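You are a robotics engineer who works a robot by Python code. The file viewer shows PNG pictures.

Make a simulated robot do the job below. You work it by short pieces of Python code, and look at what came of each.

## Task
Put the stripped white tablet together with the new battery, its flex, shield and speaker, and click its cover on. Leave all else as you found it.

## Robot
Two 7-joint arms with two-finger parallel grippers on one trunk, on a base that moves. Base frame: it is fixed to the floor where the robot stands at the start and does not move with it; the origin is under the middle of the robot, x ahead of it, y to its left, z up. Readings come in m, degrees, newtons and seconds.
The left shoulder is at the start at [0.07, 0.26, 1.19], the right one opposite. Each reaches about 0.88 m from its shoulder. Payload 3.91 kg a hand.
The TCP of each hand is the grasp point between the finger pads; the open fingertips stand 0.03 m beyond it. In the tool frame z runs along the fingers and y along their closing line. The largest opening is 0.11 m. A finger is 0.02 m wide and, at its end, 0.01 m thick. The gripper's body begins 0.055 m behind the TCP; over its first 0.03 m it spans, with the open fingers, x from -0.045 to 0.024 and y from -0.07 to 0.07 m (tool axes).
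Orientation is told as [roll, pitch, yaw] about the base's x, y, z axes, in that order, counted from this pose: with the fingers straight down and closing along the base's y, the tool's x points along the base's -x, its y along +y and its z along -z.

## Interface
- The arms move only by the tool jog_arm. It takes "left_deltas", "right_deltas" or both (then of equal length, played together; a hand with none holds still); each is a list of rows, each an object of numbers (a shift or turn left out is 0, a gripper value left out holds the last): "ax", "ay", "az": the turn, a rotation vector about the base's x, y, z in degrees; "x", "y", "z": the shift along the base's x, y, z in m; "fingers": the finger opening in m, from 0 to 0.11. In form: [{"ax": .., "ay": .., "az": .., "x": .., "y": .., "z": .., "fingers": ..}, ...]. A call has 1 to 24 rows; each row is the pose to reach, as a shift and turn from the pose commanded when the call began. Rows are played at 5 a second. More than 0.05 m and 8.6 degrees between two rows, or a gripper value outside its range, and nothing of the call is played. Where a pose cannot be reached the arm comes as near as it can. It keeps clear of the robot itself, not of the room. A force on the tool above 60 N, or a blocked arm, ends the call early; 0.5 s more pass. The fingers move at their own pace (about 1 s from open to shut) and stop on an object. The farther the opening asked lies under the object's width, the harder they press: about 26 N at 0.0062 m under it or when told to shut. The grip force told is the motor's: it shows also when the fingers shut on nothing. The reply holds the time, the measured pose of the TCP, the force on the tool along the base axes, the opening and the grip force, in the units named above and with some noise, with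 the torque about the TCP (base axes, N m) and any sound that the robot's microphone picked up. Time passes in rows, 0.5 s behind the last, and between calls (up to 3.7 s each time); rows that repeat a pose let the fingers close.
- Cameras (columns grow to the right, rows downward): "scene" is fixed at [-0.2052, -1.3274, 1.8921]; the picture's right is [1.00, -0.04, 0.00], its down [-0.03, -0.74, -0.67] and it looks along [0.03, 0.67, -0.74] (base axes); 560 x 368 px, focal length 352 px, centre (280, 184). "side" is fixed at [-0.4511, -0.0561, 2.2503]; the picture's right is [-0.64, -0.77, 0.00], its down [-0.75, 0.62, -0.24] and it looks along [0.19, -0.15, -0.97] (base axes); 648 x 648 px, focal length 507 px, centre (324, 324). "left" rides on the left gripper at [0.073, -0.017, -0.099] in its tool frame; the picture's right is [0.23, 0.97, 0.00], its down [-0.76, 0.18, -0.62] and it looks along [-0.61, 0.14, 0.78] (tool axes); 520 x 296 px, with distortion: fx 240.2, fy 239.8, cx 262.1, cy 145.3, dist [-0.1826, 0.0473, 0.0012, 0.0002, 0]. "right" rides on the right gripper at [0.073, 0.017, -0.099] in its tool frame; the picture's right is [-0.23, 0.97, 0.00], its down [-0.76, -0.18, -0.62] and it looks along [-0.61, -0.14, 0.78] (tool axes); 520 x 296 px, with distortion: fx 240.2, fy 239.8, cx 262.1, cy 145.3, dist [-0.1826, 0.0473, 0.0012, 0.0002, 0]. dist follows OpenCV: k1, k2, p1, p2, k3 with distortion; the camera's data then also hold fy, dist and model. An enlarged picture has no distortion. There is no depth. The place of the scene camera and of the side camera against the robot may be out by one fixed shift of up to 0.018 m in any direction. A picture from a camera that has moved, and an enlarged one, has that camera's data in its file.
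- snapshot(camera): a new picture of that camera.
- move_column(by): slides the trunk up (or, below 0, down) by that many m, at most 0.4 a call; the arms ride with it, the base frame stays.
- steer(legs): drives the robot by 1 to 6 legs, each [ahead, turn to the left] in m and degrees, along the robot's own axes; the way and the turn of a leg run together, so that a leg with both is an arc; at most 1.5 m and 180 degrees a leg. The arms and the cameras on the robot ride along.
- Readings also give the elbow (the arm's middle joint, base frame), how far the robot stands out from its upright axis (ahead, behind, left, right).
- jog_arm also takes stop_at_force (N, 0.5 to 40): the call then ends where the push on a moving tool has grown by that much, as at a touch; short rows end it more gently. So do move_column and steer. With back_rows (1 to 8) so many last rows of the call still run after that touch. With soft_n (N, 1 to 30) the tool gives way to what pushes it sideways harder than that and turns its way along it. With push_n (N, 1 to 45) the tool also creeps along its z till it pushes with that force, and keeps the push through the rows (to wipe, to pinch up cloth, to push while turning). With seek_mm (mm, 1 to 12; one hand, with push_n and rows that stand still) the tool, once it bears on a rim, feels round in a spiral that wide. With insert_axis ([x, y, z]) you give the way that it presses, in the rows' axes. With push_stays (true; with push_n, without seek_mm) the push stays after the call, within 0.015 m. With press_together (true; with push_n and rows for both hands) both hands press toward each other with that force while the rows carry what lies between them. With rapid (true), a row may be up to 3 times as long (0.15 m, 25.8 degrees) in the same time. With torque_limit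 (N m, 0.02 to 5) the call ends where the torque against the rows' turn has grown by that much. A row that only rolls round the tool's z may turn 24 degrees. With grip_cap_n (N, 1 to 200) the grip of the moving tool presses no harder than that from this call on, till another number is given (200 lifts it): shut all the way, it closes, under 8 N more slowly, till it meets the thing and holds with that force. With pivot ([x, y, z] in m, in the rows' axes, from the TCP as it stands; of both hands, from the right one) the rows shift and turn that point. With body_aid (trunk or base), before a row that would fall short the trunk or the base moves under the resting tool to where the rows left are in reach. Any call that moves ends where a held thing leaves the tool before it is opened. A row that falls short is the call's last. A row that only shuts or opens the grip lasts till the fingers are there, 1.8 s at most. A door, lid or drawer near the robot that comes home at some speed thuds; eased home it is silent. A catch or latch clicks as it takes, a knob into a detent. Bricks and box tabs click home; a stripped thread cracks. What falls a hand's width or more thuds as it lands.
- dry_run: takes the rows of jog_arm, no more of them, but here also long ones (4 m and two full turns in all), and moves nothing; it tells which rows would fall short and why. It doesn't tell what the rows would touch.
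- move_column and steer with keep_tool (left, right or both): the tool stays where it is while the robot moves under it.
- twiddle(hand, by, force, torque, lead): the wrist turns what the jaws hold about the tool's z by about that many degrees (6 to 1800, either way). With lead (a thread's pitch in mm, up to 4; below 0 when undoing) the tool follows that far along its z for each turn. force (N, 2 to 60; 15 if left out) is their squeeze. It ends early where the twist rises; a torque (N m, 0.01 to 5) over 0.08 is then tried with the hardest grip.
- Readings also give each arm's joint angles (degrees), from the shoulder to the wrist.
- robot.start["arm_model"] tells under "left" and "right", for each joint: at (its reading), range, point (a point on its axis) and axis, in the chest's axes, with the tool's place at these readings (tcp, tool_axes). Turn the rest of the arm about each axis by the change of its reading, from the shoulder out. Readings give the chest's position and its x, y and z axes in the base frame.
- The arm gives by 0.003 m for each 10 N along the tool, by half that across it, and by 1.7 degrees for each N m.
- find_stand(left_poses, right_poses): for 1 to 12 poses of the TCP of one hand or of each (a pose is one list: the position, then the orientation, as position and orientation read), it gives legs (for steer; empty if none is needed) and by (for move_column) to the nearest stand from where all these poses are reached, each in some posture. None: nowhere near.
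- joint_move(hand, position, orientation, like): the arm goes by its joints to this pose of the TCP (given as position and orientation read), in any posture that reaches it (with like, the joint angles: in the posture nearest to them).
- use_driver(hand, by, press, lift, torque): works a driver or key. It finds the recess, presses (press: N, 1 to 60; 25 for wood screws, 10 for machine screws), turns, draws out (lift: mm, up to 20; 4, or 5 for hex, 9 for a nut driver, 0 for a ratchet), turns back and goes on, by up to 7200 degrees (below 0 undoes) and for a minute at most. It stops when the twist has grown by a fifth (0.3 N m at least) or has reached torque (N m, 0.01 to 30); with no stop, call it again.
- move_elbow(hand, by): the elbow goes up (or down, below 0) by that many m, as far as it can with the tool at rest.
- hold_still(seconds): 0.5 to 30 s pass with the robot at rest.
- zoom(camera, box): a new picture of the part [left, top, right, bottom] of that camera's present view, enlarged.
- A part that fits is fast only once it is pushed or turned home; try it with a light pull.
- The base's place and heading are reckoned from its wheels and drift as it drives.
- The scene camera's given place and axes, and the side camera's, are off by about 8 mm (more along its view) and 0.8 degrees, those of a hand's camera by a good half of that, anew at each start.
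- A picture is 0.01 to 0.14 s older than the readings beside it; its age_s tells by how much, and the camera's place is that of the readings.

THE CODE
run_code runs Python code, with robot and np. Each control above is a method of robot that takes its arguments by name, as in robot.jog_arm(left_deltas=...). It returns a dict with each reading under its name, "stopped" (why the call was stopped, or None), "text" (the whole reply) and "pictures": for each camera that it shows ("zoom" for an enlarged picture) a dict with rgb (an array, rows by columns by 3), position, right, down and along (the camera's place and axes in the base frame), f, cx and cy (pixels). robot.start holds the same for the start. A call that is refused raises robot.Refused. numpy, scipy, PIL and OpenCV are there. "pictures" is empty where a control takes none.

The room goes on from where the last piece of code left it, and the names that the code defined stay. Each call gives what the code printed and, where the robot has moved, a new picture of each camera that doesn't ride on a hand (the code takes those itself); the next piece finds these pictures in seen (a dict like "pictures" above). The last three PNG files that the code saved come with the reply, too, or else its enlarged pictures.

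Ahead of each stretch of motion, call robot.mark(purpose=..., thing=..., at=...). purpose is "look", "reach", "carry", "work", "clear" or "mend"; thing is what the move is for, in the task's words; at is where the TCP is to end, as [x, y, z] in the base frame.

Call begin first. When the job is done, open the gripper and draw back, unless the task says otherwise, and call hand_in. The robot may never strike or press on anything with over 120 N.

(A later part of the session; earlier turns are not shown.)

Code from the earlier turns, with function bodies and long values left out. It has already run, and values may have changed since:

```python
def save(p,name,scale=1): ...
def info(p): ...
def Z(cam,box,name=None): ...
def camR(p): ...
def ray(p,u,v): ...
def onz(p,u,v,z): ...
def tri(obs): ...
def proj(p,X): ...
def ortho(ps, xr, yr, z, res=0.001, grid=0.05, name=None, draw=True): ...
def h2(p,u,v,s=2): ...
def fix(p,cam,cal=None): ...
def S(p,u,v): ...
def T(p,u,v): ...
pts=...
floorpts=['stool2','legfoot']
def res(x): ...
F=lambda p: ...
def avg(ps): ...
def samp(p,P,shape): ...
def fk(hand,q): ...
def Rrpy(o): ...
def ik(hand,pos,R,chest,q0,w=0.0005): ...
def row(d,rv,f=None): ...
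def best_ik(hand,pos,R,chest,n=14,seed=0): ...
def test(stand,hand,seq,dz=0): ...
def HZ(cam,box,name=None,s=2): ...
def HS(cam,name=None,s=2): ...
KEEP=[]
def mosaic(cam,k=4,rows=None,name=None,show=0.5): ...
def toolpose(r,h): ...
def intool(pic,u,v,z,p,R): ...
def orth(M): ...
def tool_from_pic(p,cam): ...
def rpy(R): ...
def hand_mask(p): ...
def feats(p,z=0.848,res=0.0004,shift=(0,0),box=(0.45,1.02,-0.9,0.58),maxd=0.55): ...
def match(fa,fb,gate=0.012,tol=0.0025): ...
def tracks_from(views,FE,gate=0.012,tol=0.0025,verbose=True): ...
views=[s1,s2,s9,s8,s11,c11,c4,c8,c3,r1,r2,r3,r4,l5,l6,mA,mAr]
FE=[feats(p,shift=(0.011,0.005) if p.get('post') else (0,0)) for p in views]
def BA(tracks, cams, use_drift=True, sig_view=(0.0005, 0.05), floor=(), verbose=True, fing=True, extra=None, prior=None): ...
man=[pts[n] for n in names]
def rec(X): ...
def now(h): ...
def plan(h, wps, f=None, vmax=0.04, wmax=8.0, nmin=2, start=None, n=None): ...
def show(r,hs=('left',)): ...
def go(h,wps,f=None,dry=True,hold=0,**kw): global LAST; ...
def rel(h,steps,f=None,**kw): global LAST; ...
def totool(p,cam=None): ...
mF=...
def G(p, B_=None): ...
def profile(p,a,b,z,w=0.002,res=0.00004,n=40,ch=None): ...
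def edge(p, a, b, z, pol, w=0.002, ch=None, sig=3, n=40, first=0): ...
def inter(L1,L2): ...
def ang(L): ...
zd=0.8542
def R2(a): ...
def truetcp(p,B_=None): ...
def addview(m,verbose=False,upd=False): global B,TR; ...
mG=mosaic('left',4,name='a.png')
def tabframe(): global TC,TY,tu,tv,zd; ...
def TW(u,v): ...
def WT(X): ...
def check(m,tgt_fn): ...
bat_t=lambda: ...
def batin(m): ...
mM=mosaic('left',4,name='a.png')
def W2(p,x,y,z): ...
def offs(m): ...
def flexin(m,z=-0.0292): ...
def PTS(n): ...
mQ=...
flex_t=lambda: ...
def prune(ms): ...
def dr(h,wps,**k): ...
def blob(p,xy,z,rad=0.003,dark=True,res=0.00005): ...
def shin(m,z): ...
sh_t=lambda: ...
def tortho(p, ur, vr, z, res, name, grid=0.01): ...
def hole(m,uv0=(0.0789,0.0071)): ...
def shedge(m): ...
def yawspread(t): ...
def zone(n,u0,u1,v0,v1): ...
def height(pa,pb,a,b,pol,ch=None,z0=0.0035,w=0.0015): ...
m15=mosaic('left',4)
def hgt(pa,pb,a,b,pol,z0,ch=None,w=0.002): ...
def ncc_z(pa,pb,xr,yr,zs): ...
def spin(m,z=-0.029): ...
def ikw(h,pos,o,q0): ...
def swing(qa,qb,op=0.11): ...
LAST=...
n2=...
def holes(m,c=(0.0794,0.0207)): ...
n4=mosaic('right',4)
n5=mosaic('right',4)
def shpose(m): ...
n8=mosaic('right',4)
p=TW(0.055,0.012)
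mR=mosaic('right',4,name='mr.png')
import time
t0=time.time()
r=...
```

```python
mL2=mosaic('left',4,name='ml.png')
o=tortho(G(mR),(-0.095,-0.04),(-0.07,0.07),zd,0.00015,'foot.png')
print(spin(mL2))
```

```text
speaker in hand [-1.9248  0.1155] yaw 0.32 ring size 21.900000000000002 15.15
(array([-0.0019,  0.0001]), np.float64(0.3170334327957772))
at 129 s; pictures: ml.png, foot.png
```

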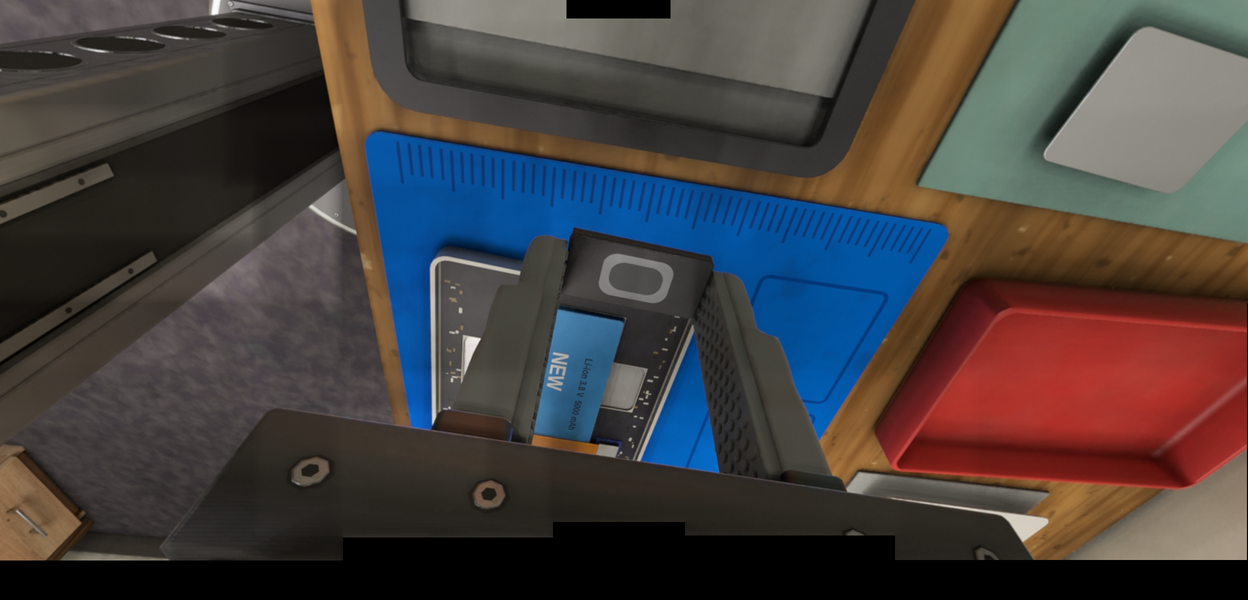

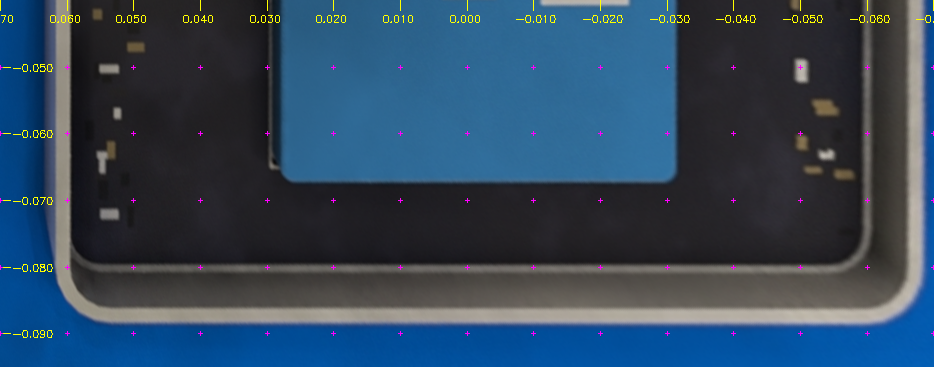

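```python
from scipy.interpolate import PchipInterpolator
def curve(P,n,ease=True):
    # P: list of [dx,dy,dz (mm), dyaw (deg), fingers or nan]; first is the start
    P=np.array(P,float)
    d=np.sqrt((np.diff(P[:,:3],axis=0)**2).sum(1)+(np.diff(P[:,3])*3)**2)+1e-6
    s=np.r_[0,np.cumsum(d)];s/=s[-1]
    t=np.arange(1,n+1)/n
    if ease: t=0.5*t+0.5*(1-np.cos(np.pi*t))/2
    return PchipInterpolator(s,P,axis=0)(t)
def rows_of(C,f=None):
    out=[]
    for i,c in enumerate(C):
        d={'x':float(c[0])/1e3,'y':float(c[1])/1e3,'z':float(c[2])/1e3,'az':float(c[3])}
        if f is not None:
            fi=f[i] if hasattr(f,'__len__') else f
            if fi is not None: d['fingers']=float(fi)
        out.append(d)
    return out
def both(L,R_,dry=True,**kw):
    global LAST
    a={}
    if L is not None: a['left_deltas']=L
    if R_ is not None: a['right_deltas']=R_
    if dry:
        d=robot.dry_run(**a); print('dry:',d['text'][:600])
        if 'short' in d['text'] and 'no row' not in d['text'].lower() and 'none' not in d['text'].lower(): 
            print('NOT RUN'); return None
    r=robot.jog_arm(**a,**kw); LAST=r
    return r
pl=now('left')[0]; pr=now('right')[0]
tl=np.r_[TW(-0.0667,0.0),0.898]
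print(pl,tl,pr)
dl=(tl-pl)*1e3
CL=curve([[0,0,0,0],[dl[0]*0.75,dl[1]*0.75,dl[2]*0.45,-0.4],[*dl,-0.55]],8)
CL=np.vstack([np.zeros((2,4)),CL])
CR=np.vstack([[[0,0,3,0],[0,0,10,0]],curve([[0,0,10,0],[8,-12,32,2],[80,-90,65,16]],8)])
print(np.round(CL,1),np.round(CR,1))
d=robot.dry_run(left_deltas=rows_of(CL),right_deltas=rows_of(CR)); print(d['text'])
```

```text
[ 0.5866 -0.2154  0.9478] [ 0.5654 -0.2721  0.898 ] [ 0.5701 -0.3947  0.8866]
[[  0.    0.    0.    0. ]
 [  0.    0.    0.    0. ]
 [ -2.6  -7.   -1.5  -0.1]
 [ -6.1 -16.4  -4.6  -0.1]
 [-10.  -26.7  -9.8  -0.2]
 [-13.6 -36.4 -16.7  -0.3]
 [-16.6 -44.4 -24.5  -0.4]
 [-18.9 -50.4 -33.9  -0.5]
 [-20.4 -54.4 -43.   -0.5]
 [-21.2 -56.7 -49.8  -0.5]] [[  0.    0.    3.    0. ]
 [  0.    0.   10.    0. ]
 [  3.1  -5.   21.1   0.8]
 [  8.7 -13.   32.9   2.2]
 [ 17.5 -24.2  42.1   4.1]
 [ 29.  -37.7  51.    6.5]
 [ 42.7 -52.6  58.1   9.2]
 [ 57.1 -67.4  62.6  11.8]
 [ 70.1 -80.4  64.6  14.2]
 [ 80.  -90.   65.   16. ]]
every row is in reach
at 129 s; pictures: scene, side
```

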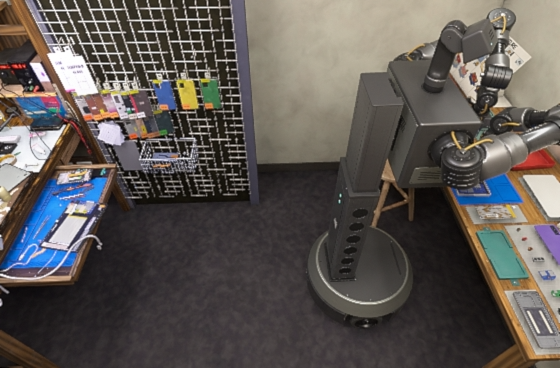

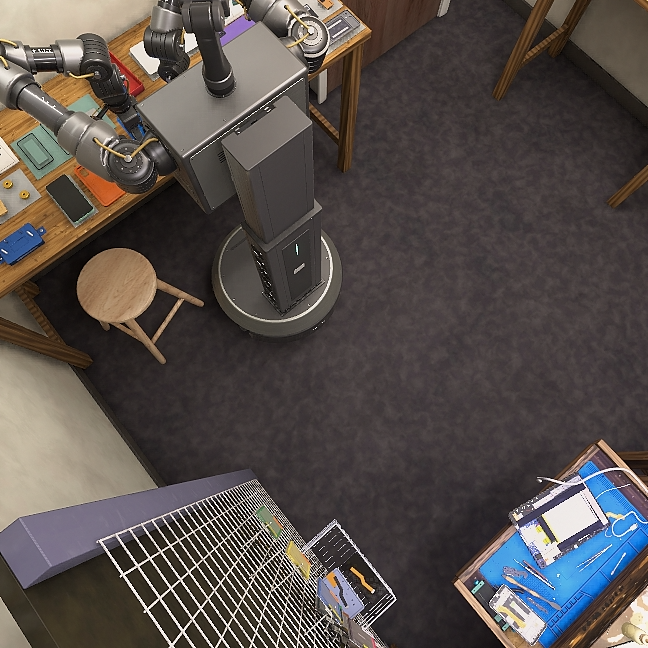

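```python
robot.mark(purpose='carry',thing='speaker',at=[0.5654,-0.2721,0.888])
r=robot.jog_arm(left_deltas=rows_of(CL),right_deltas=rows_of(CR)); LAST=r
show(r,('left','right'))
p1=mosaic('left',4,name='ml.png'); p2=mosaic('right',4,name='mr.png')
print(spin(p1))
```

```text
t 131.3 stopped None
left cam-tcp [ 0.5673 -0.2714  0.8975] [ -0.27   0.54 -93.39] F [0.0, -0.2, 0.0] T [0.01, 0.03, 0.05] open 0.0435 grip 15.0 q [100.6, 9.2, -112.9, 135.2, -67.8, -6.7, 117.8]
right cam-tcp [ 0.6496 -0.4851  0.9487] [  -0.26   -0.12 -164.58] F [-0.7, 0.2, 0.0] T [0.05, -0.02, 0.0] open 0.0 grip 18.3 q [116.0, 10.4, -122.7, 123.2, -53.6, 7.6, 3.5]
["left joints allow a turn about the tool's z of: [290.0, -50.0]", "right joints allow a turn about the tool's z of: [170.0, -180.0]", 'chest position: [0.2327, -0.3872, 1.1983]']
speaker in hand [11.9283  0.0189] yaw -0.01 ring size 32.0 6.25
(array([0.0119, 0.    ]), np.float64(-0.012972374314862138))
at 131 s; pictures: scene, side, ml.png, mr.png
```

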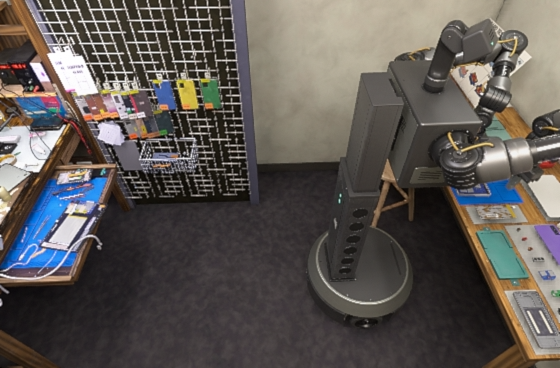

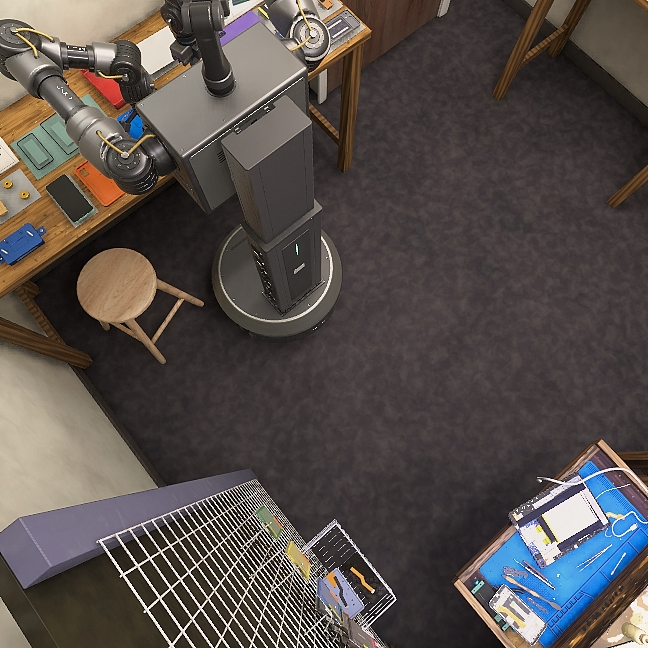

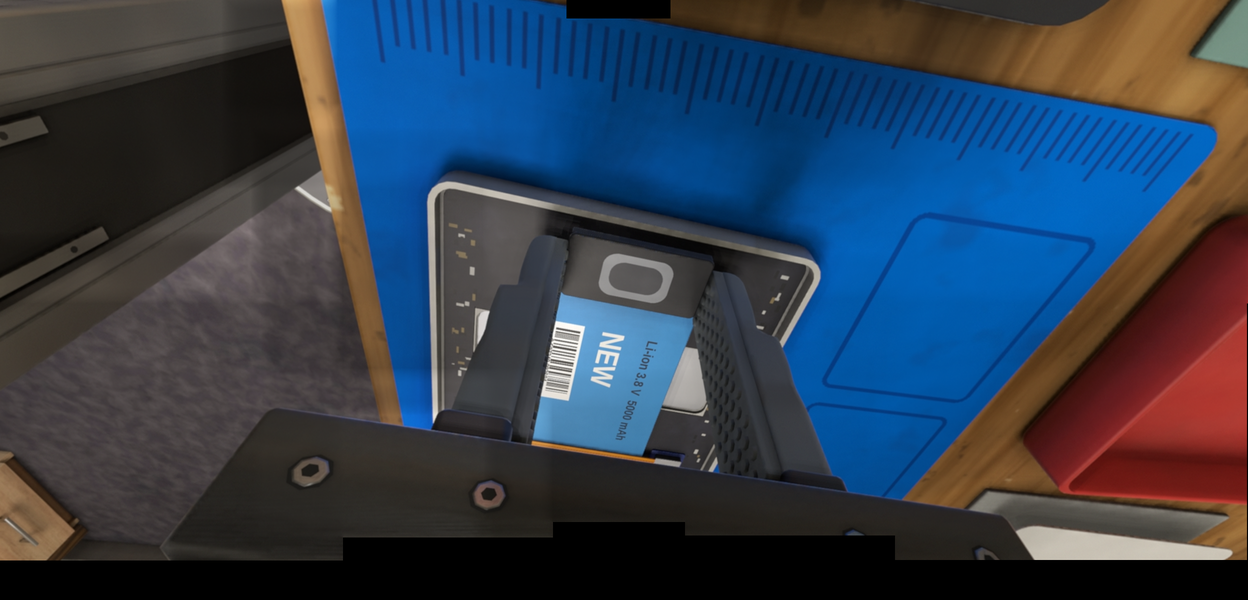

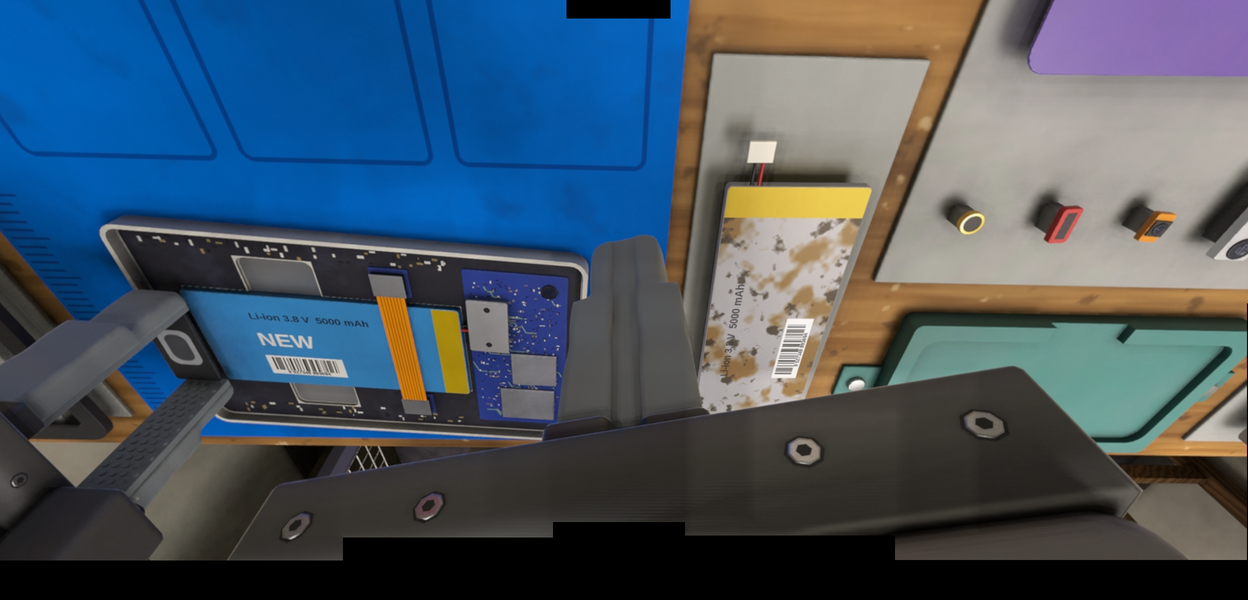

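```python
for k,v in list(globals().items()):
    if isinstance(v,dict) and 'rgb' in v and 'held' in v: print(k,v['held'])
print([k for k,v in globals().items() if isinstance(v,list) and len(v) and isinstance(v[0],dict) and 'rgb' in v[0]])
print(p1.keys())
```

```text
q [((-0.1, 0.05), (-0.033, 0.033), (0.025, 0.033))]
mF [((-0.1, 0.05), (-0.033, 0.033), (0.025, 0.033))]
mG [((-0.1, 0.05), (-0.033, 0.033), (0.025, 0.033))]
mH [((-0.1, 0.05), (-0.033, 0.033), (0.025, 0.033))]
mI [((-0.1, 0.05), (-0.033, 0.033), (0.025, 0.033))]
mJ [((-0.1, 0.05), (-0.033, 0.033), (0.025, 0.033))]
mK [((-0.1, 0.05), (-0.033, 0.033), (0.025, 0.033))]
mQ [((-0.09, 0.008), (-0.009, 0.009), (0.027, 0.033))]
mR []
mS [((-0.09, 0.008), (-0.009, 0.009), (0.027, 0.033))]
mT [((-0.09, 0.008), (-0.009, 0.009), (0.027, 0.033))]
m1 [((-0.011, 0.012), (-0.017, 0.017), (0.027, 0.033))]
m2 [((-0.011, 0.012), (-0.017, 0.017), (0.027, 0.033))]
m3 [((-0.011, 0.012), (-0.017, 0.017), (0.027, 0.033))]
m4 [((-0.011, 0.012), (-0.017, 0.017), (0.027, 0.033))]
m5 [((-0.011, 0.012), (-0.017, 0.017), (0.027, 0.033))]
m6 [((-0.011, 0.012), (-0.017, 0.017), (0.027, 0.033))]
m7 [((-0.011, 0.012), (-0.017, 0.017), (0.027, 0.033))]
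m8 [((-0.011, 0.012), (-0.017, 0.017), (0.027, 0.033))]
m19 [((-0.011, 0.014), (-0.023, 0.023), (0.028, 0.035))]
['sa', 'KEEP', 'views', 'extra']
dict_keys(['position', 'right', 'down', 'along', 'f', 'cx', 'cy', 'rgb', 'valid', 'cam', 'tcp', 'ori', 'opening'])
at 131 s; pictures: none, as the robot has not moved
```

```python
names={id(v):k for k,v in list(globals().items()) if isinstance(v,dict) and 'rgb' in v and len(k)>1}
print([names.get(id(v),'?') for v in views])
print([names.get(id(v),'?') for v in KEEP])
```

```text
['s1', 's2', 's9', 's8', 's11', 'c11', 'c4', 'c8', 'c3', 'r1', 'r2', 'r3', 'r4', 'l5', 'l6', 'mA', 'mAr', 'mB', 's7', 'mC', 'mD', 's5', 's6', 'mF', 'mG', 'mL', 'mN', 'mO', 'mQ', 'mU', 'mX', 'm1', 'm9', 'm13', 'm16', 'm19', 'n1', 'n3', 'n8', 'mM', 'm15', 'n2', 'n4', 'n5', 'mR']
['la', 'pp', 'lb', 'mA', 'fl1', 'fl2', 'mAr', 'fr1', 'fr2', 'mB', '?', 'mC', '?', 'mD', 'fl3', 'fl4', '?', 'mE', 'fl5', 'fl6', 'mF', 'mG', '?', 'mH', '?', 'mI', '?', 'mJ', '?', 'mK', '?', 'mL', 'mM', '?', 'mN', '?', '?', '?', 'mO', 'mP', 'mQ', '?', '?', 'mS', '?', 'mT', '?', 'mU', 'mV', 'mW', 'mX', 'lx_sh', 'lx_sp', 'mY', 'mZ', 'm1', 'm2', '?', 'm3', '?', 'm4', '?', 'm5', '?', 'm6', '?', 'm7', 'm8', '?', 'm9', '?', 'm10', '?', 'm11', '?', '?', 'm12', 'm13', 'c13', 'sc', 'm14', 'm15', 'm16', 'c14', 'c15', 'rr', 'sc2', '?', '?', '?', 'm17', 'm18', 'm19', 'n1', 'n2', 'n3', 'n4', 'n5', 'n6', 'n7', 'n8', 'mR', 'mL2', 'p1', 'p2']
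at 131 s; pictures: none, as the robot has not moved
```

```python
t0=time.time()
prune([mM,m15,n2,n4,n5,n8,mF,mG,mQ])
p1['held']=[((-0.011, 0.014), (-0.023, 0.023), (0.028, 0.035))]
addview(p1)
try: addview(p2)
except Exception as e: print('p2',repr(e))
print(time.time()-t0)
tabframe()
T,Rm=truetcp(p1)
def spk(m):
    T,Rm=truetcp(m)
    # tool axes: x_tool = -hand x
    c=T+Rm@np.array([0.0016,0.0001,0.0321])
    print('tcp',T,'rpy',rpy(Rm),'speaker centre uv',np.array(WT(c))[:2]*1e3,'bottom over deck',(T[2]-0.0344-zd)*1e3)
spk(p1)
print(offs(p1))
```

```text
Traceback (most recent call last):
  File "code106", line 4, in <module>
    addview(p1)
    ~~~~~~~^^^^
  File "code38", line 13, in addview
    B=BA(man+TR,cams,floor=[names.index(n) for n in floorpts],verbose=verbose)
                            ^^^^^^^^^^^
AttributeError: 'dict' object has no attribute 'index'
at 131 s; pictures: none, as the robot has not moved
```

```python
print(floorpts, len(man), type(man), type(man[0]))
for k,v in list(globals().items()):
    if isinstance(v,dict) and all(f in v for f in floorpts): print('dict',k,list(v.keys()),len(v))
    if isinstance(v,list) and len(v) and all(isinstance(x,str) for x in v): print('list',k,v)
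print([names.get(id(v),'?') for v in views][-4:])
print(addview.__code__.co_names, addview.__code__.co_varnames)
```

```text
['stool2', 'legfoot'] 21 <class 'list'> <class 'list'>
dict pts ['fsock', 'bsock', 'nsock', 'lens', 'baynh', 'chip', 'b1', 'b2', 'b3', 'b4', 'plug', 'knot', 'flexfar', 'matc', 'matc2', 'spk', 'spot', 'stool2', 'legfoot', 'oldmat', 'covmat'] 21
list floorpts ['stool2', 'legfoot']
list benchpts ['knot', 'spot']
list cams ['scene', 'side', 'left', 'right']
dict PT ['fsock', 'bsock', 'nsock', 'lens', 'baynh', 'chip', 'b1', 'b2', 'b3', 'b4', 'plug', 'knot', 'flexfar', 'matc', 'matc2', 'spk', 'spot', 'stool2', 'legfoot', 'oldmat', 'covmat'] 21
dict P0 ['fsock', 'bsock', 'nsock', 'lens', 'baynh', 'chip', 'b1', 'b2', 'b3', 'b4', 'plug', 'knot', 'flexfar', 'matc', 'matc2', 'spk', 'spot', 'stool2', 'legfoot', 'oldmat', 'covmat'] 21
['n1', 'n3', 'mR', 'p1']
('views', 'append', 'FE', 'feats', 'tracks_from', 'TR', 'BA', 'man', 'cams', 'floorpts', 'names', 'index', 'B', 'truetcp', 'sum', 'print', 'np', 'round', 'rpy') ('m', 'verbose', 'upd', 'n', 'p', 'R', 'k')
at 131 s; pictures: none, as the robot has not moved
```

```python
vn=names
names=list(pts.keys())
print(len(views),len(FE))
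if len(FE)==len(views): FE.pop()
views.pop()
print(len(views),len(FE))
t0=time.time()
addview(p1)
try: addview(p2)
except Exception as e: print('p2',repr(e))
print(time.time()-t0)
tabframe()
def spk(m):
    T,Rm=truetcp(m)
    c=T+Rm@np.array([0.0016,0.0001,0.0321])
    print('tcp',T,'rpy',rpy(Rm),'speaker centre uv',np.array(WT(c))[:2]*1e3,'bottom over deck',(T[2]-0.0344-zd)*1e3)
spk(p1)
print(offs(p1))
```

```text
37 37
36 36
adjusted tcp [ 0.5677 -0.2729  0.8964] [ -0.29   0.44 -93.4 ] n 162
adjusted tcp [ 0.6508 -0.486   0.9481] [  -0.24   -0.01 -164.55] n 638
40.04345917701721
tablet [ 0.5616 -0.3388] 266.85 0.8533
tcp [ 0.5677 -0.273   0.8962] rpy [ -0.2892   0.4449 -93.4044] speaker centre uv [-67.8822   2.335 ] bottom over deck 8.517289226845248
[-0.0004  0.0016  0.0013]
at 131 s; pictures: none, as the robot has not moved
```

```python
robot.mark(purpose='carry',thing='speaker',at=[0.5654,-0.272,0.888])
r=rel('left',[(-1.6,0.1,-2),(-2.2,0.1,-4),(-2.2,0.1,-6),(-2.2,0.1,-7.3),(-2.2,0.1,-8.3),(-2.2,0.1,-9.2),(-2.2,0.1,-10),(-2.2,0.1,-10.7),(-2.2,0.1,-10.7)],stop_at_force=3.5)
show(r,('left',))
p3=mosaic('left',4,name='ml.png'); p4=HZ('right',[40,110,160,200],'zr.png')
```

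```text
t 133.3 stopped None
left cam-tcp [ 0.5633 -0.2711  0.889 ] [ -0.03   0.35 -93.39] F [0.9, 1.2, 2.2] T [0.01, -0.1, 0.03] open 0.0435 grip 14.5 q [99.3, 8.9, -113.6, 135.4, -68.0, -8.6, 118.2]
["left joints allow a turn about the tool's z of: [290.0, -50.0]", 'chest position: [0.2325, -0.3872, 1.1984]']
t 133.3 stopped None
left cam-tcp [ 0.5633 -0.2711  0.889 ] [ -0.03   0.35 -93.39] F [0.9, 1.2, 2.2] T [0.01, -0.1, 0.03] open 0.0435 grip 14.5 q [99.3, 8.9, -113.6, 135.4, -68.0, -8.6, 118.2]
["left joints allow a turn about the tool's z of: [290.0, -50.0]", 'chest position: [0.2325, -0.3872, 1.1984]']
at 133 s; pictures: scene, side, ml.png, zr.png
```

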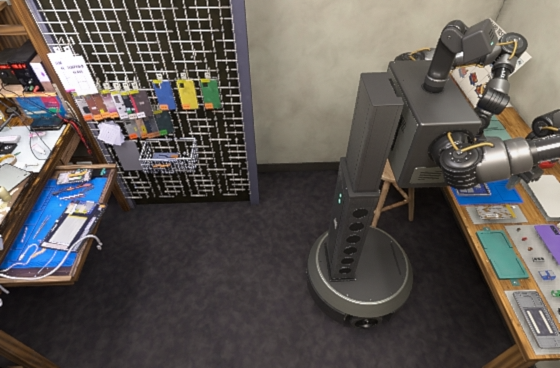

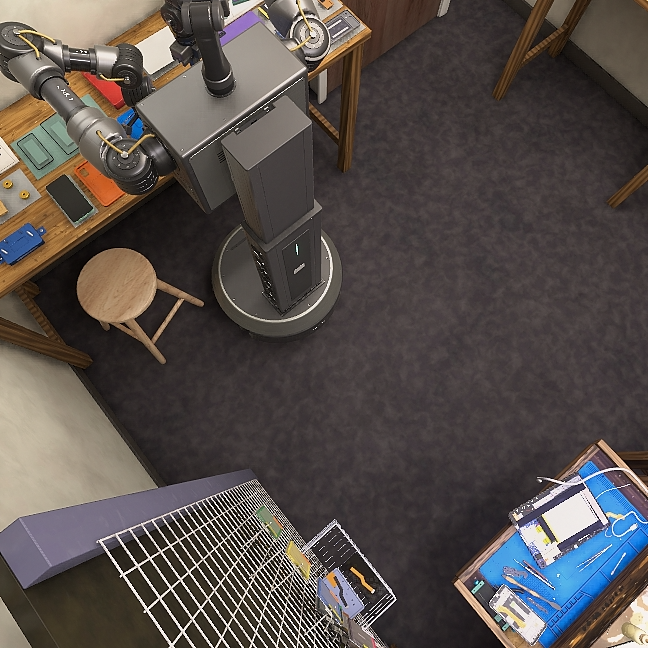

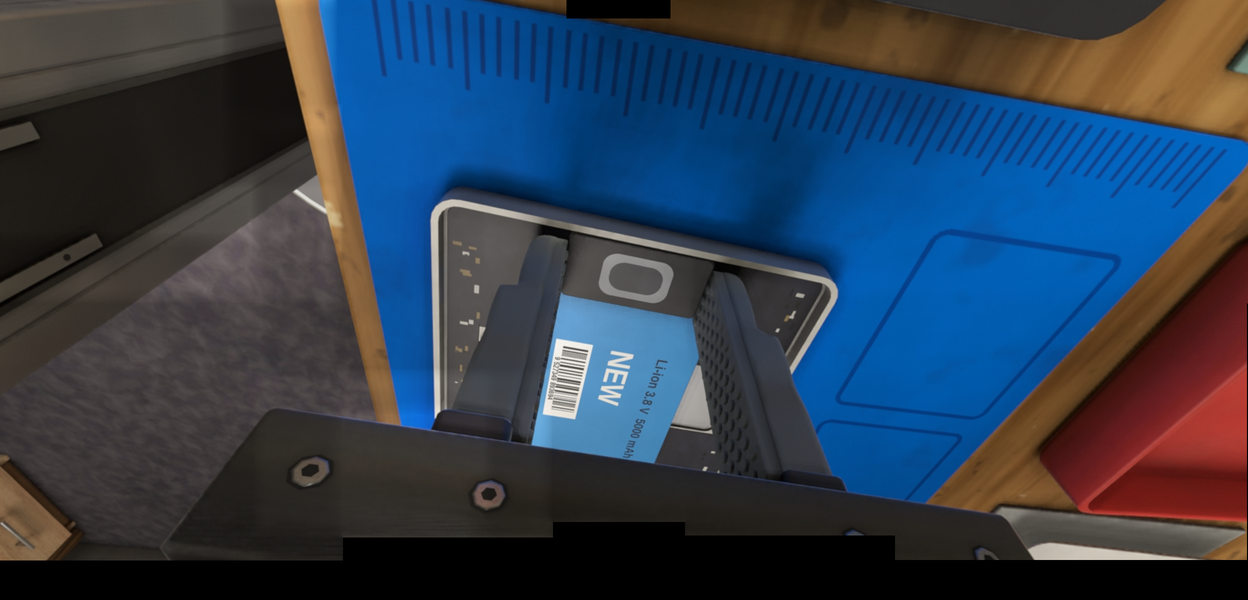

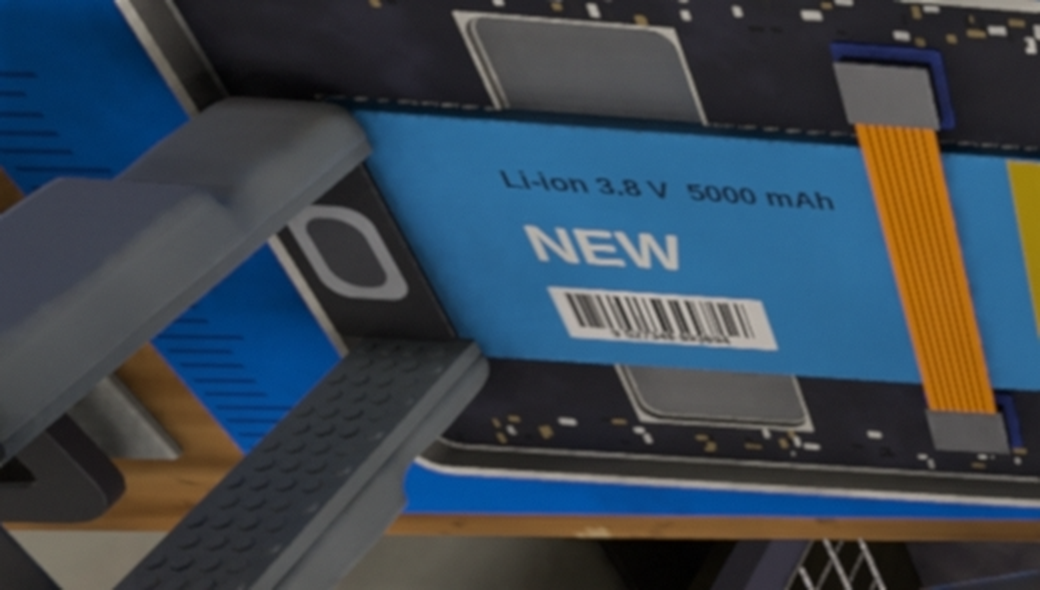

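```python
p3['held']=p1['held']
addview(p3); tabframe(); spk(p3); print(offs(p3))
o=tortho(G(p3),(-0.095,-0.04),(-0.07,0.07),zd+0.0048,0.00012,'foot.png')
```

```text
adjusted tcp [ 0.5639 -0.2717  0.8878] [ -0.07   0.37 -93.37] n 200
tablet [ 0.5616 -0.3387] 266.85 0.8533
tcp [ 0.5639 -0.2717  0.8878] rpy [ -0.074    0.3724 -93.3692] speaker centre uv [-68.9004  -1.3091] bottom over deck 0.11339167566393193
[-0.0007  0.0006  0.0013]
at 133 s; pictures: foot.png
```

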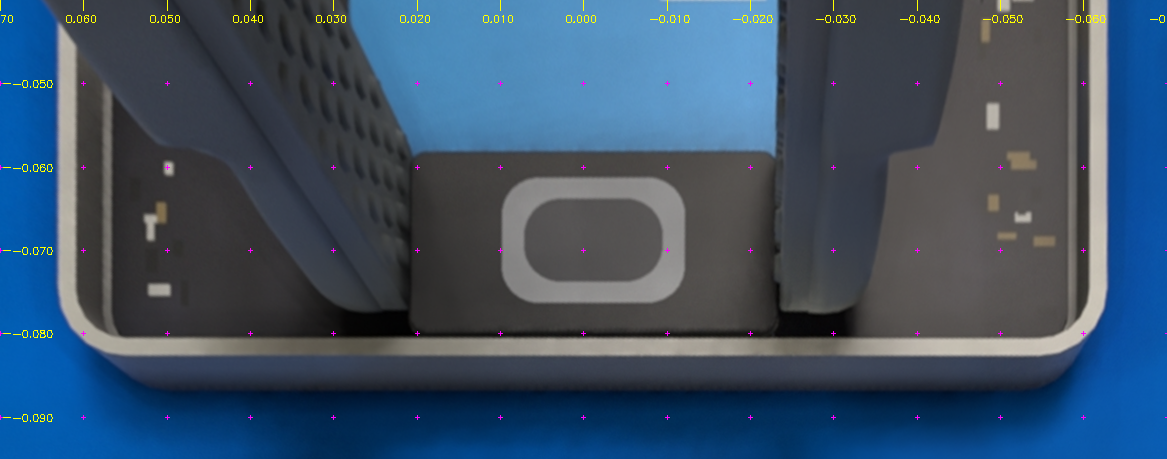

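```python
robot.mark(purpose='work',thing='speaker',at=[0.565,-0.272,0.887])
r=rel('left',[(1.0,-0.5,0),(1.6,-0.8,-0.3),(1.6,-0.8,-1.0),(1.6,-0.8,-1.7),(1.6,-0.8,-1.7)],stop_at_force=8)
show(r,('left',))
p5=mosaic('left',4)
o=tortho(F(p5),(-0.095,-0.04),(-0.07,0.07),zd+0.0048+0.0013,0.00012,'foot.png')
```

```text
t 134.8 stopped stopped in row 5 (left hand): the force on the tool changed by as much as was asked; the commanded pose now lies on the row's line, as far along as the tool got
left cam-tcp [ 0.5637 -0.2717  0.8897] [ -0.22   0.48 -93.41] F [-0.4, 0.5, 0.7] T [0.01, -0.02, -0.02] open 0.0435 grip 15.0 q [99.3, 9.0, -113.5, 135.2, -68.0, -8.3, 118.0]
["left joints allow a turn about the tool's z of: [290.0, -50.0]", 'chest position: [0.2324, -0.387, 1.1982]', 'heard: pop', "stopped in row 5 (left hand): the force on the tool changed by as much as was asked; the commanded pose now lies on the row's line, as far along as the tool got"]
t 134.8 stopped stopped in row 5 (left hand): the force on the tool changed by as much as was asked; the commanded pose now lies on the row's line, as far along as the tool got
left cam-tcp [ 0.5637 -0.2717  0.8897] [ -0.22   0.48 -93.41] F [-0.4, 0.5, 0.7] T [0.01, -0.02, -0.02] open 0.0435 grip 15.0 q [99.3, 9.0, -113.5, 135.2, -68.0, -8.3, 118.0]
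["left joints allow a turn about the tool's z of: [290.0, -50.0]", 'chest position: [0.2324, -0.387, 1.1982]', 'heard: pop', "stopped in row 5 (left hand): the force on the tool changed by as much as was asked; the commanded pose now lies on the row's line, as far along as the tool got"]
at 135 s; pictures: scene, side, foot.png
```

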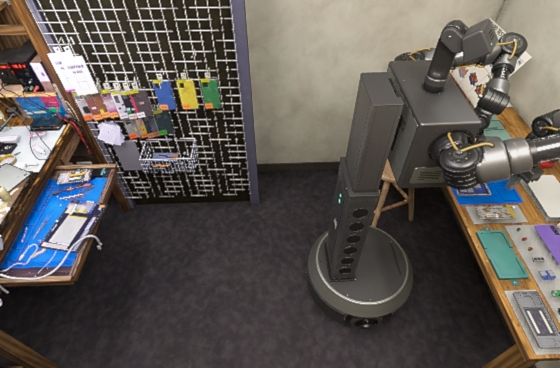

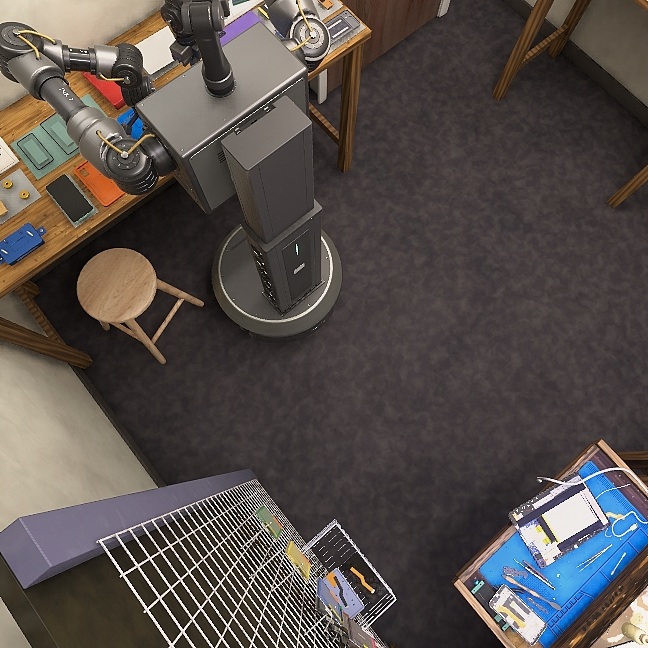

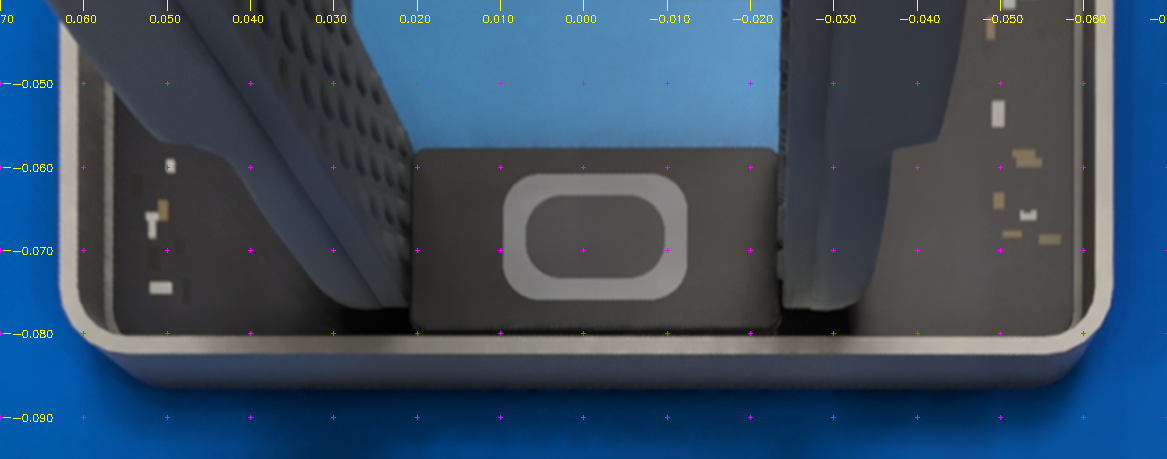

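```python
robot.mark(purpose='work',thing='speaker',at=[0.565,-0.271,0.894])
r=rel('left',[(0,0,0,0,0,0,0.051),(0,0,3,0,0,0,0.051),(0.5,0.3,6,0,0,0,0.051),(1,0.6,6,0,0,0,0.03),(1,0.6,6,0,0,0,0.0)])
show(r,('left',))
p6=mosaic('left',4,name='ml.png'); p7=HZ('right',[40,110,160,200],'zr.png')
o=tortho(F(p6),(-0.095,-0.04),(-0.07,0.07),zd+0.0048+0.0013,0.00012,'foot.png')
```

```text
t 137.1 stopped None
left cam-tcp [ 0.5627 -0.2705  0.8952] [ -0.19   0.41 -93.45] F [-0.1, -0.2, 1.1] T [0.01, 0.0, -0.02] open 0.0 grip 18.9 q [100.0, 9.2, -113.0, 135.5, -68.1, -7.5, 118.2]
["left joints allow a turn about the tool's z of: [290.0, -50.0]", 'chest position: [0.2326, -0.3872, 1.1983]']
t 137.1 stopped None
left cam-tcp [ 0.5627 -0.2705  0.8952] [ -0.19   0.41 -93.45] F [-0.1, -0.2, 1.1] T [0.01, 0.0, -0.02] open 0.0 grip 18.9 q [100.0, 9.2, -113.0, 135.5, -68.1, -7.5, 118.2]
["left joints allow a turn about the tool's z of: [290.0, -50.0]", 'chest position: [0.2326, -0.3872, 1.1983]']
at 137 s; pictures: scene, side, ml.png, zr.png, foot.png
```

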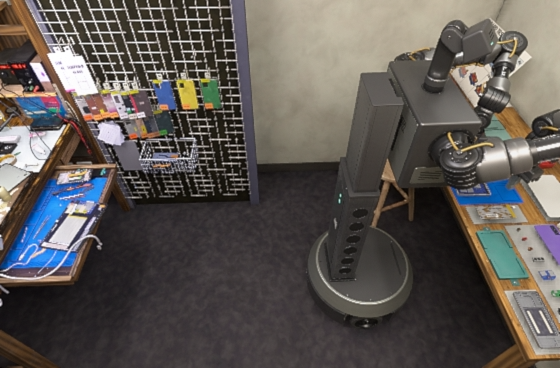

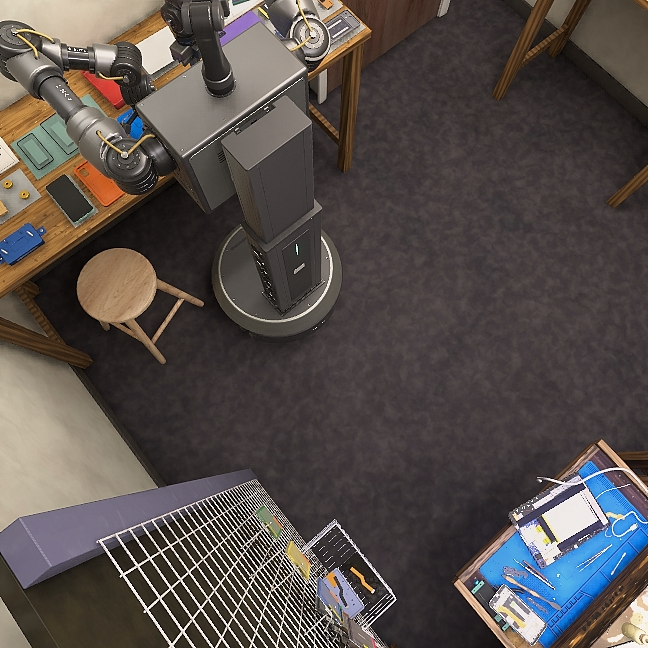

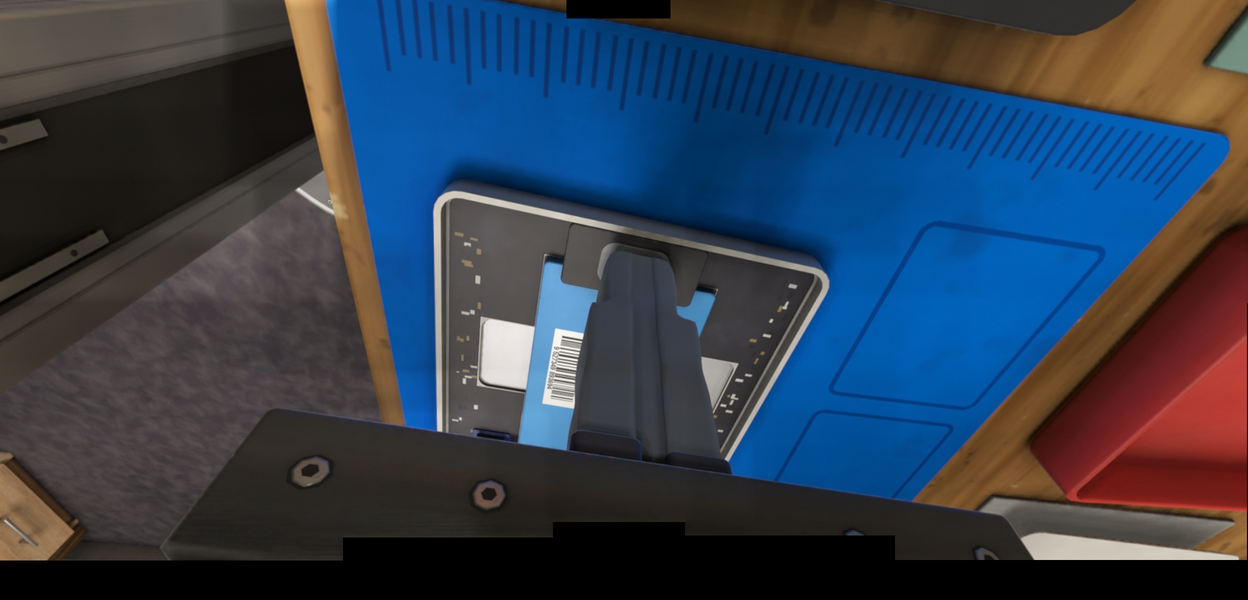

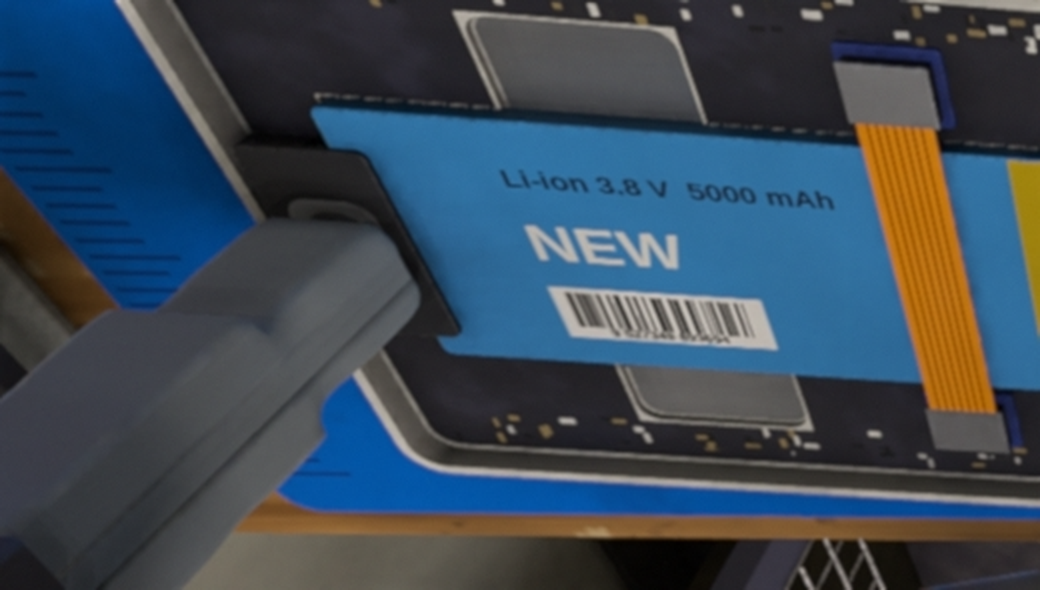

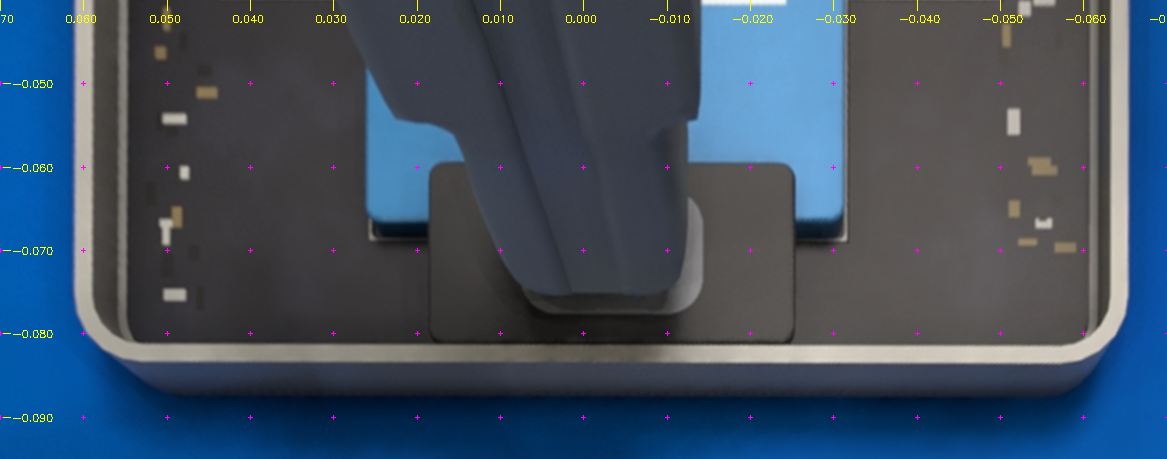

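```python
robot.mark(purpose='work',thing='speaker',at=[0.564,-0.271,0.889])
r=rel('left',[(0,0,-2.5),(0,0,-4.5),(0,0,-6),(0,0,-7),(0,0,-8),(0,0,-8.8),(0,0,-8.8)],stop_at_force=14)
show(r,('left',))
p8=mosaic('left',4)
o=tortho(F(p8),(-0.095,-0.04),(-0.07,0.07),zd+0.0048+0.0013,0.00012,'foot.png')
```

```text
t 138.7 stopped None
left cam-tcp [ 0.5654 -0.2705  0.8906] [  0.    0.4 -93.4] F [0.9, 1.1, 11.1] T [0.01, -0.02, 0.01] open 0.0 grip 19.6 q [99.3, 9.3, -113.4, 135.2, -68.2, -8.4, 117.8]
["left joints allow a turn about the tool's z of: [290.0, -50.0]", 'chest position: [0.2309, -0.3878, 1.1994]']
t 138.7 stopped None
left cam-tcp [ 0.5654 -0.2705  0.8906] [  0.    0.4 -93.4] F [0.9, 1.1, 11.1] T [0.01, -0.02, 0.01] open 0.0 grip 19.6 q [99.3, 9.3, -113.4, 135.2, -68.2, -8.4, 117.8]
["left joints allow a turn about the tool's z of: [290.0, -50.0]", 'chest position: [0.2309, -0.3878, 1.1994]']
at 139 s; pictures: scene, side, foot.png
```

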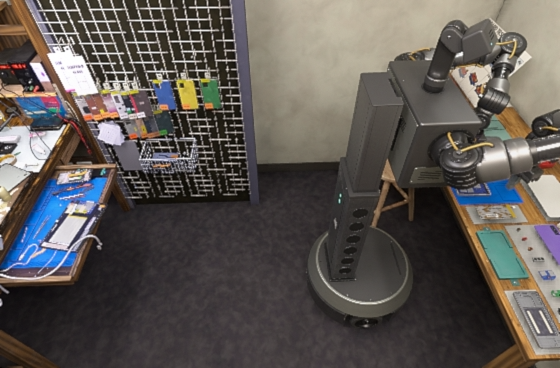

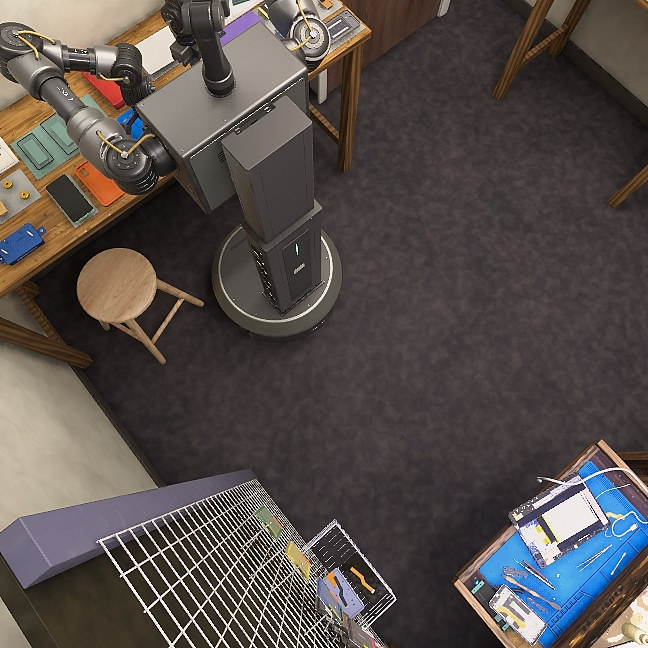

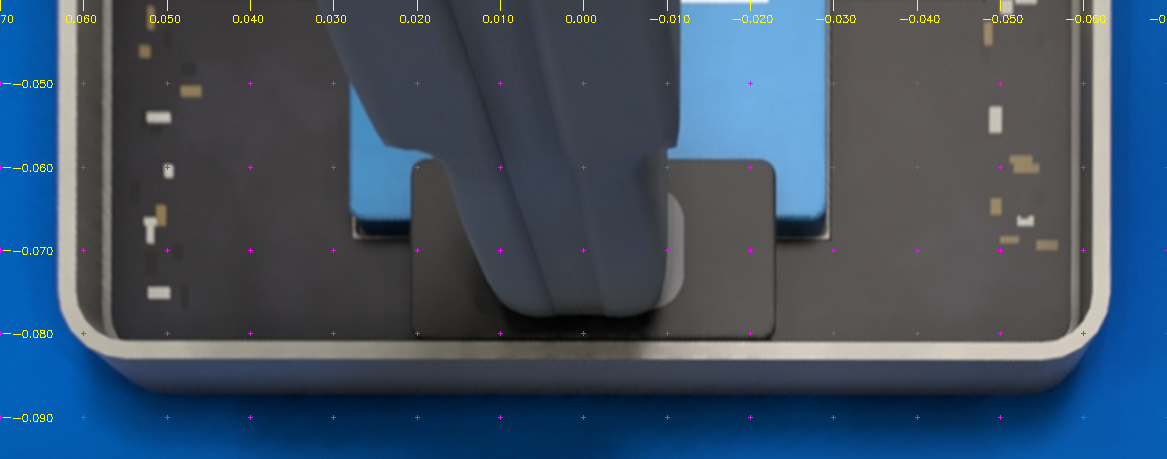

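```python
p9=HZ('right',[58,118,108,156],'zr.png')
print(p9['rgb'].shape)
from PIL import Image
im=p9['rgb'].astype(float); im=np.clip((im/255)**0.55*255,0,255).astype(np.uint8)
Image.fromarray(im).resize((im.shape[1]*2,im.shape[0]*2),Image.BICUBIC).save('zr.png')
```

```text
(295, 520, 3)
at 139 s; pictures: zr.png
```

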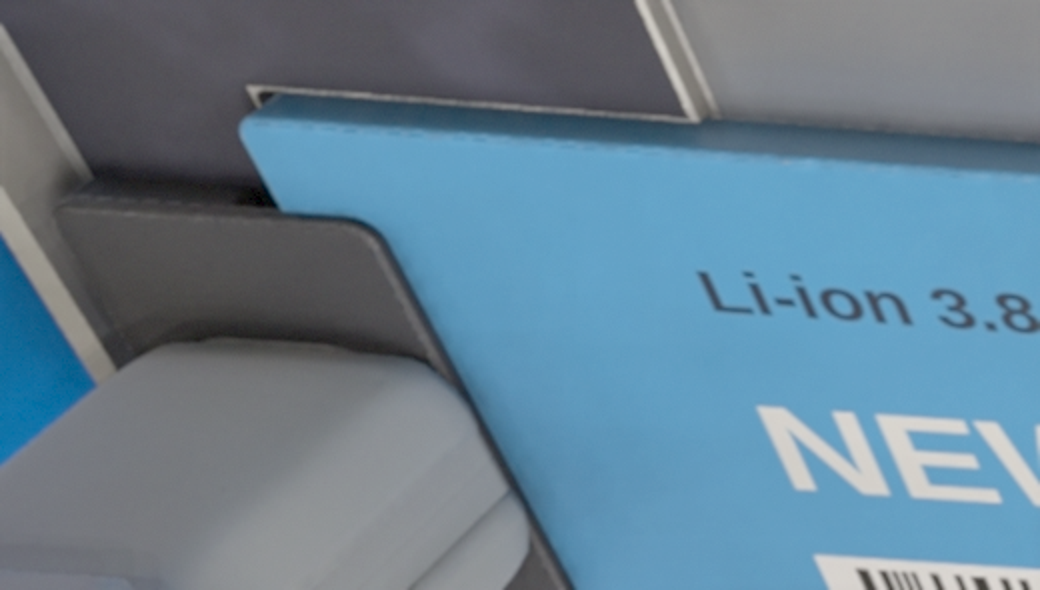

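```python
robot.mark(purpose='work',thing='speaker',at=[0.566,-0.274,0.889])
r=rel('left',[(0,-0.3,1.6),(0.2,-1.0,1.7),(0.4,-1.7,1.7),(0.6,-2.4,1.7),(0.8,-3.0,1.7),(0.8,-3.0,1.7)])
show(r,('left',))
p8=mosaic('left',4)
o=tortho(F(p8),(-0.095,-0.04),(-0.07,0.07),zd+0.0048+0.0013,0.00012,'foot.png')
```

```text
t 140.1 stopped None
left cam-tcp [ 0.566  -0.2725  0.8909] [ -0.2    0.5  -93.39] F [-1.7, 3.1, 10.5] T [0.06, 0.07, 0.0] open 0.0 grip 19.1 q [99.3, 9.0, -113.2, 134.6, -68.3, -7.8, 117.6]
["left joints allow a turn about the tool's z of: [290.0, -50.0]", 'chest position: [0.2306, -0.3876, 1.1994]', 'heard: snap']
t 140.1 stopped None
left cam-tcp [ 0.566  -0.2725  0.8909] [ -0.2    0.5  -93.39] F [-1.7, 3.1, 10.5] T [0.06, 0.07, 0.0] open 0.0 grip 19.1 q [99.3, 9.0, -113.2, 134.6, -68.3, -7.8, 117.6]
["left joints allow a turn about the tool's z of: [290.0, -50.0]", 'chest position: [0.2306, -0.3876, 1.1994]', 'heard: snap']
at 140 s; pictures: scene, side, foot.png
```

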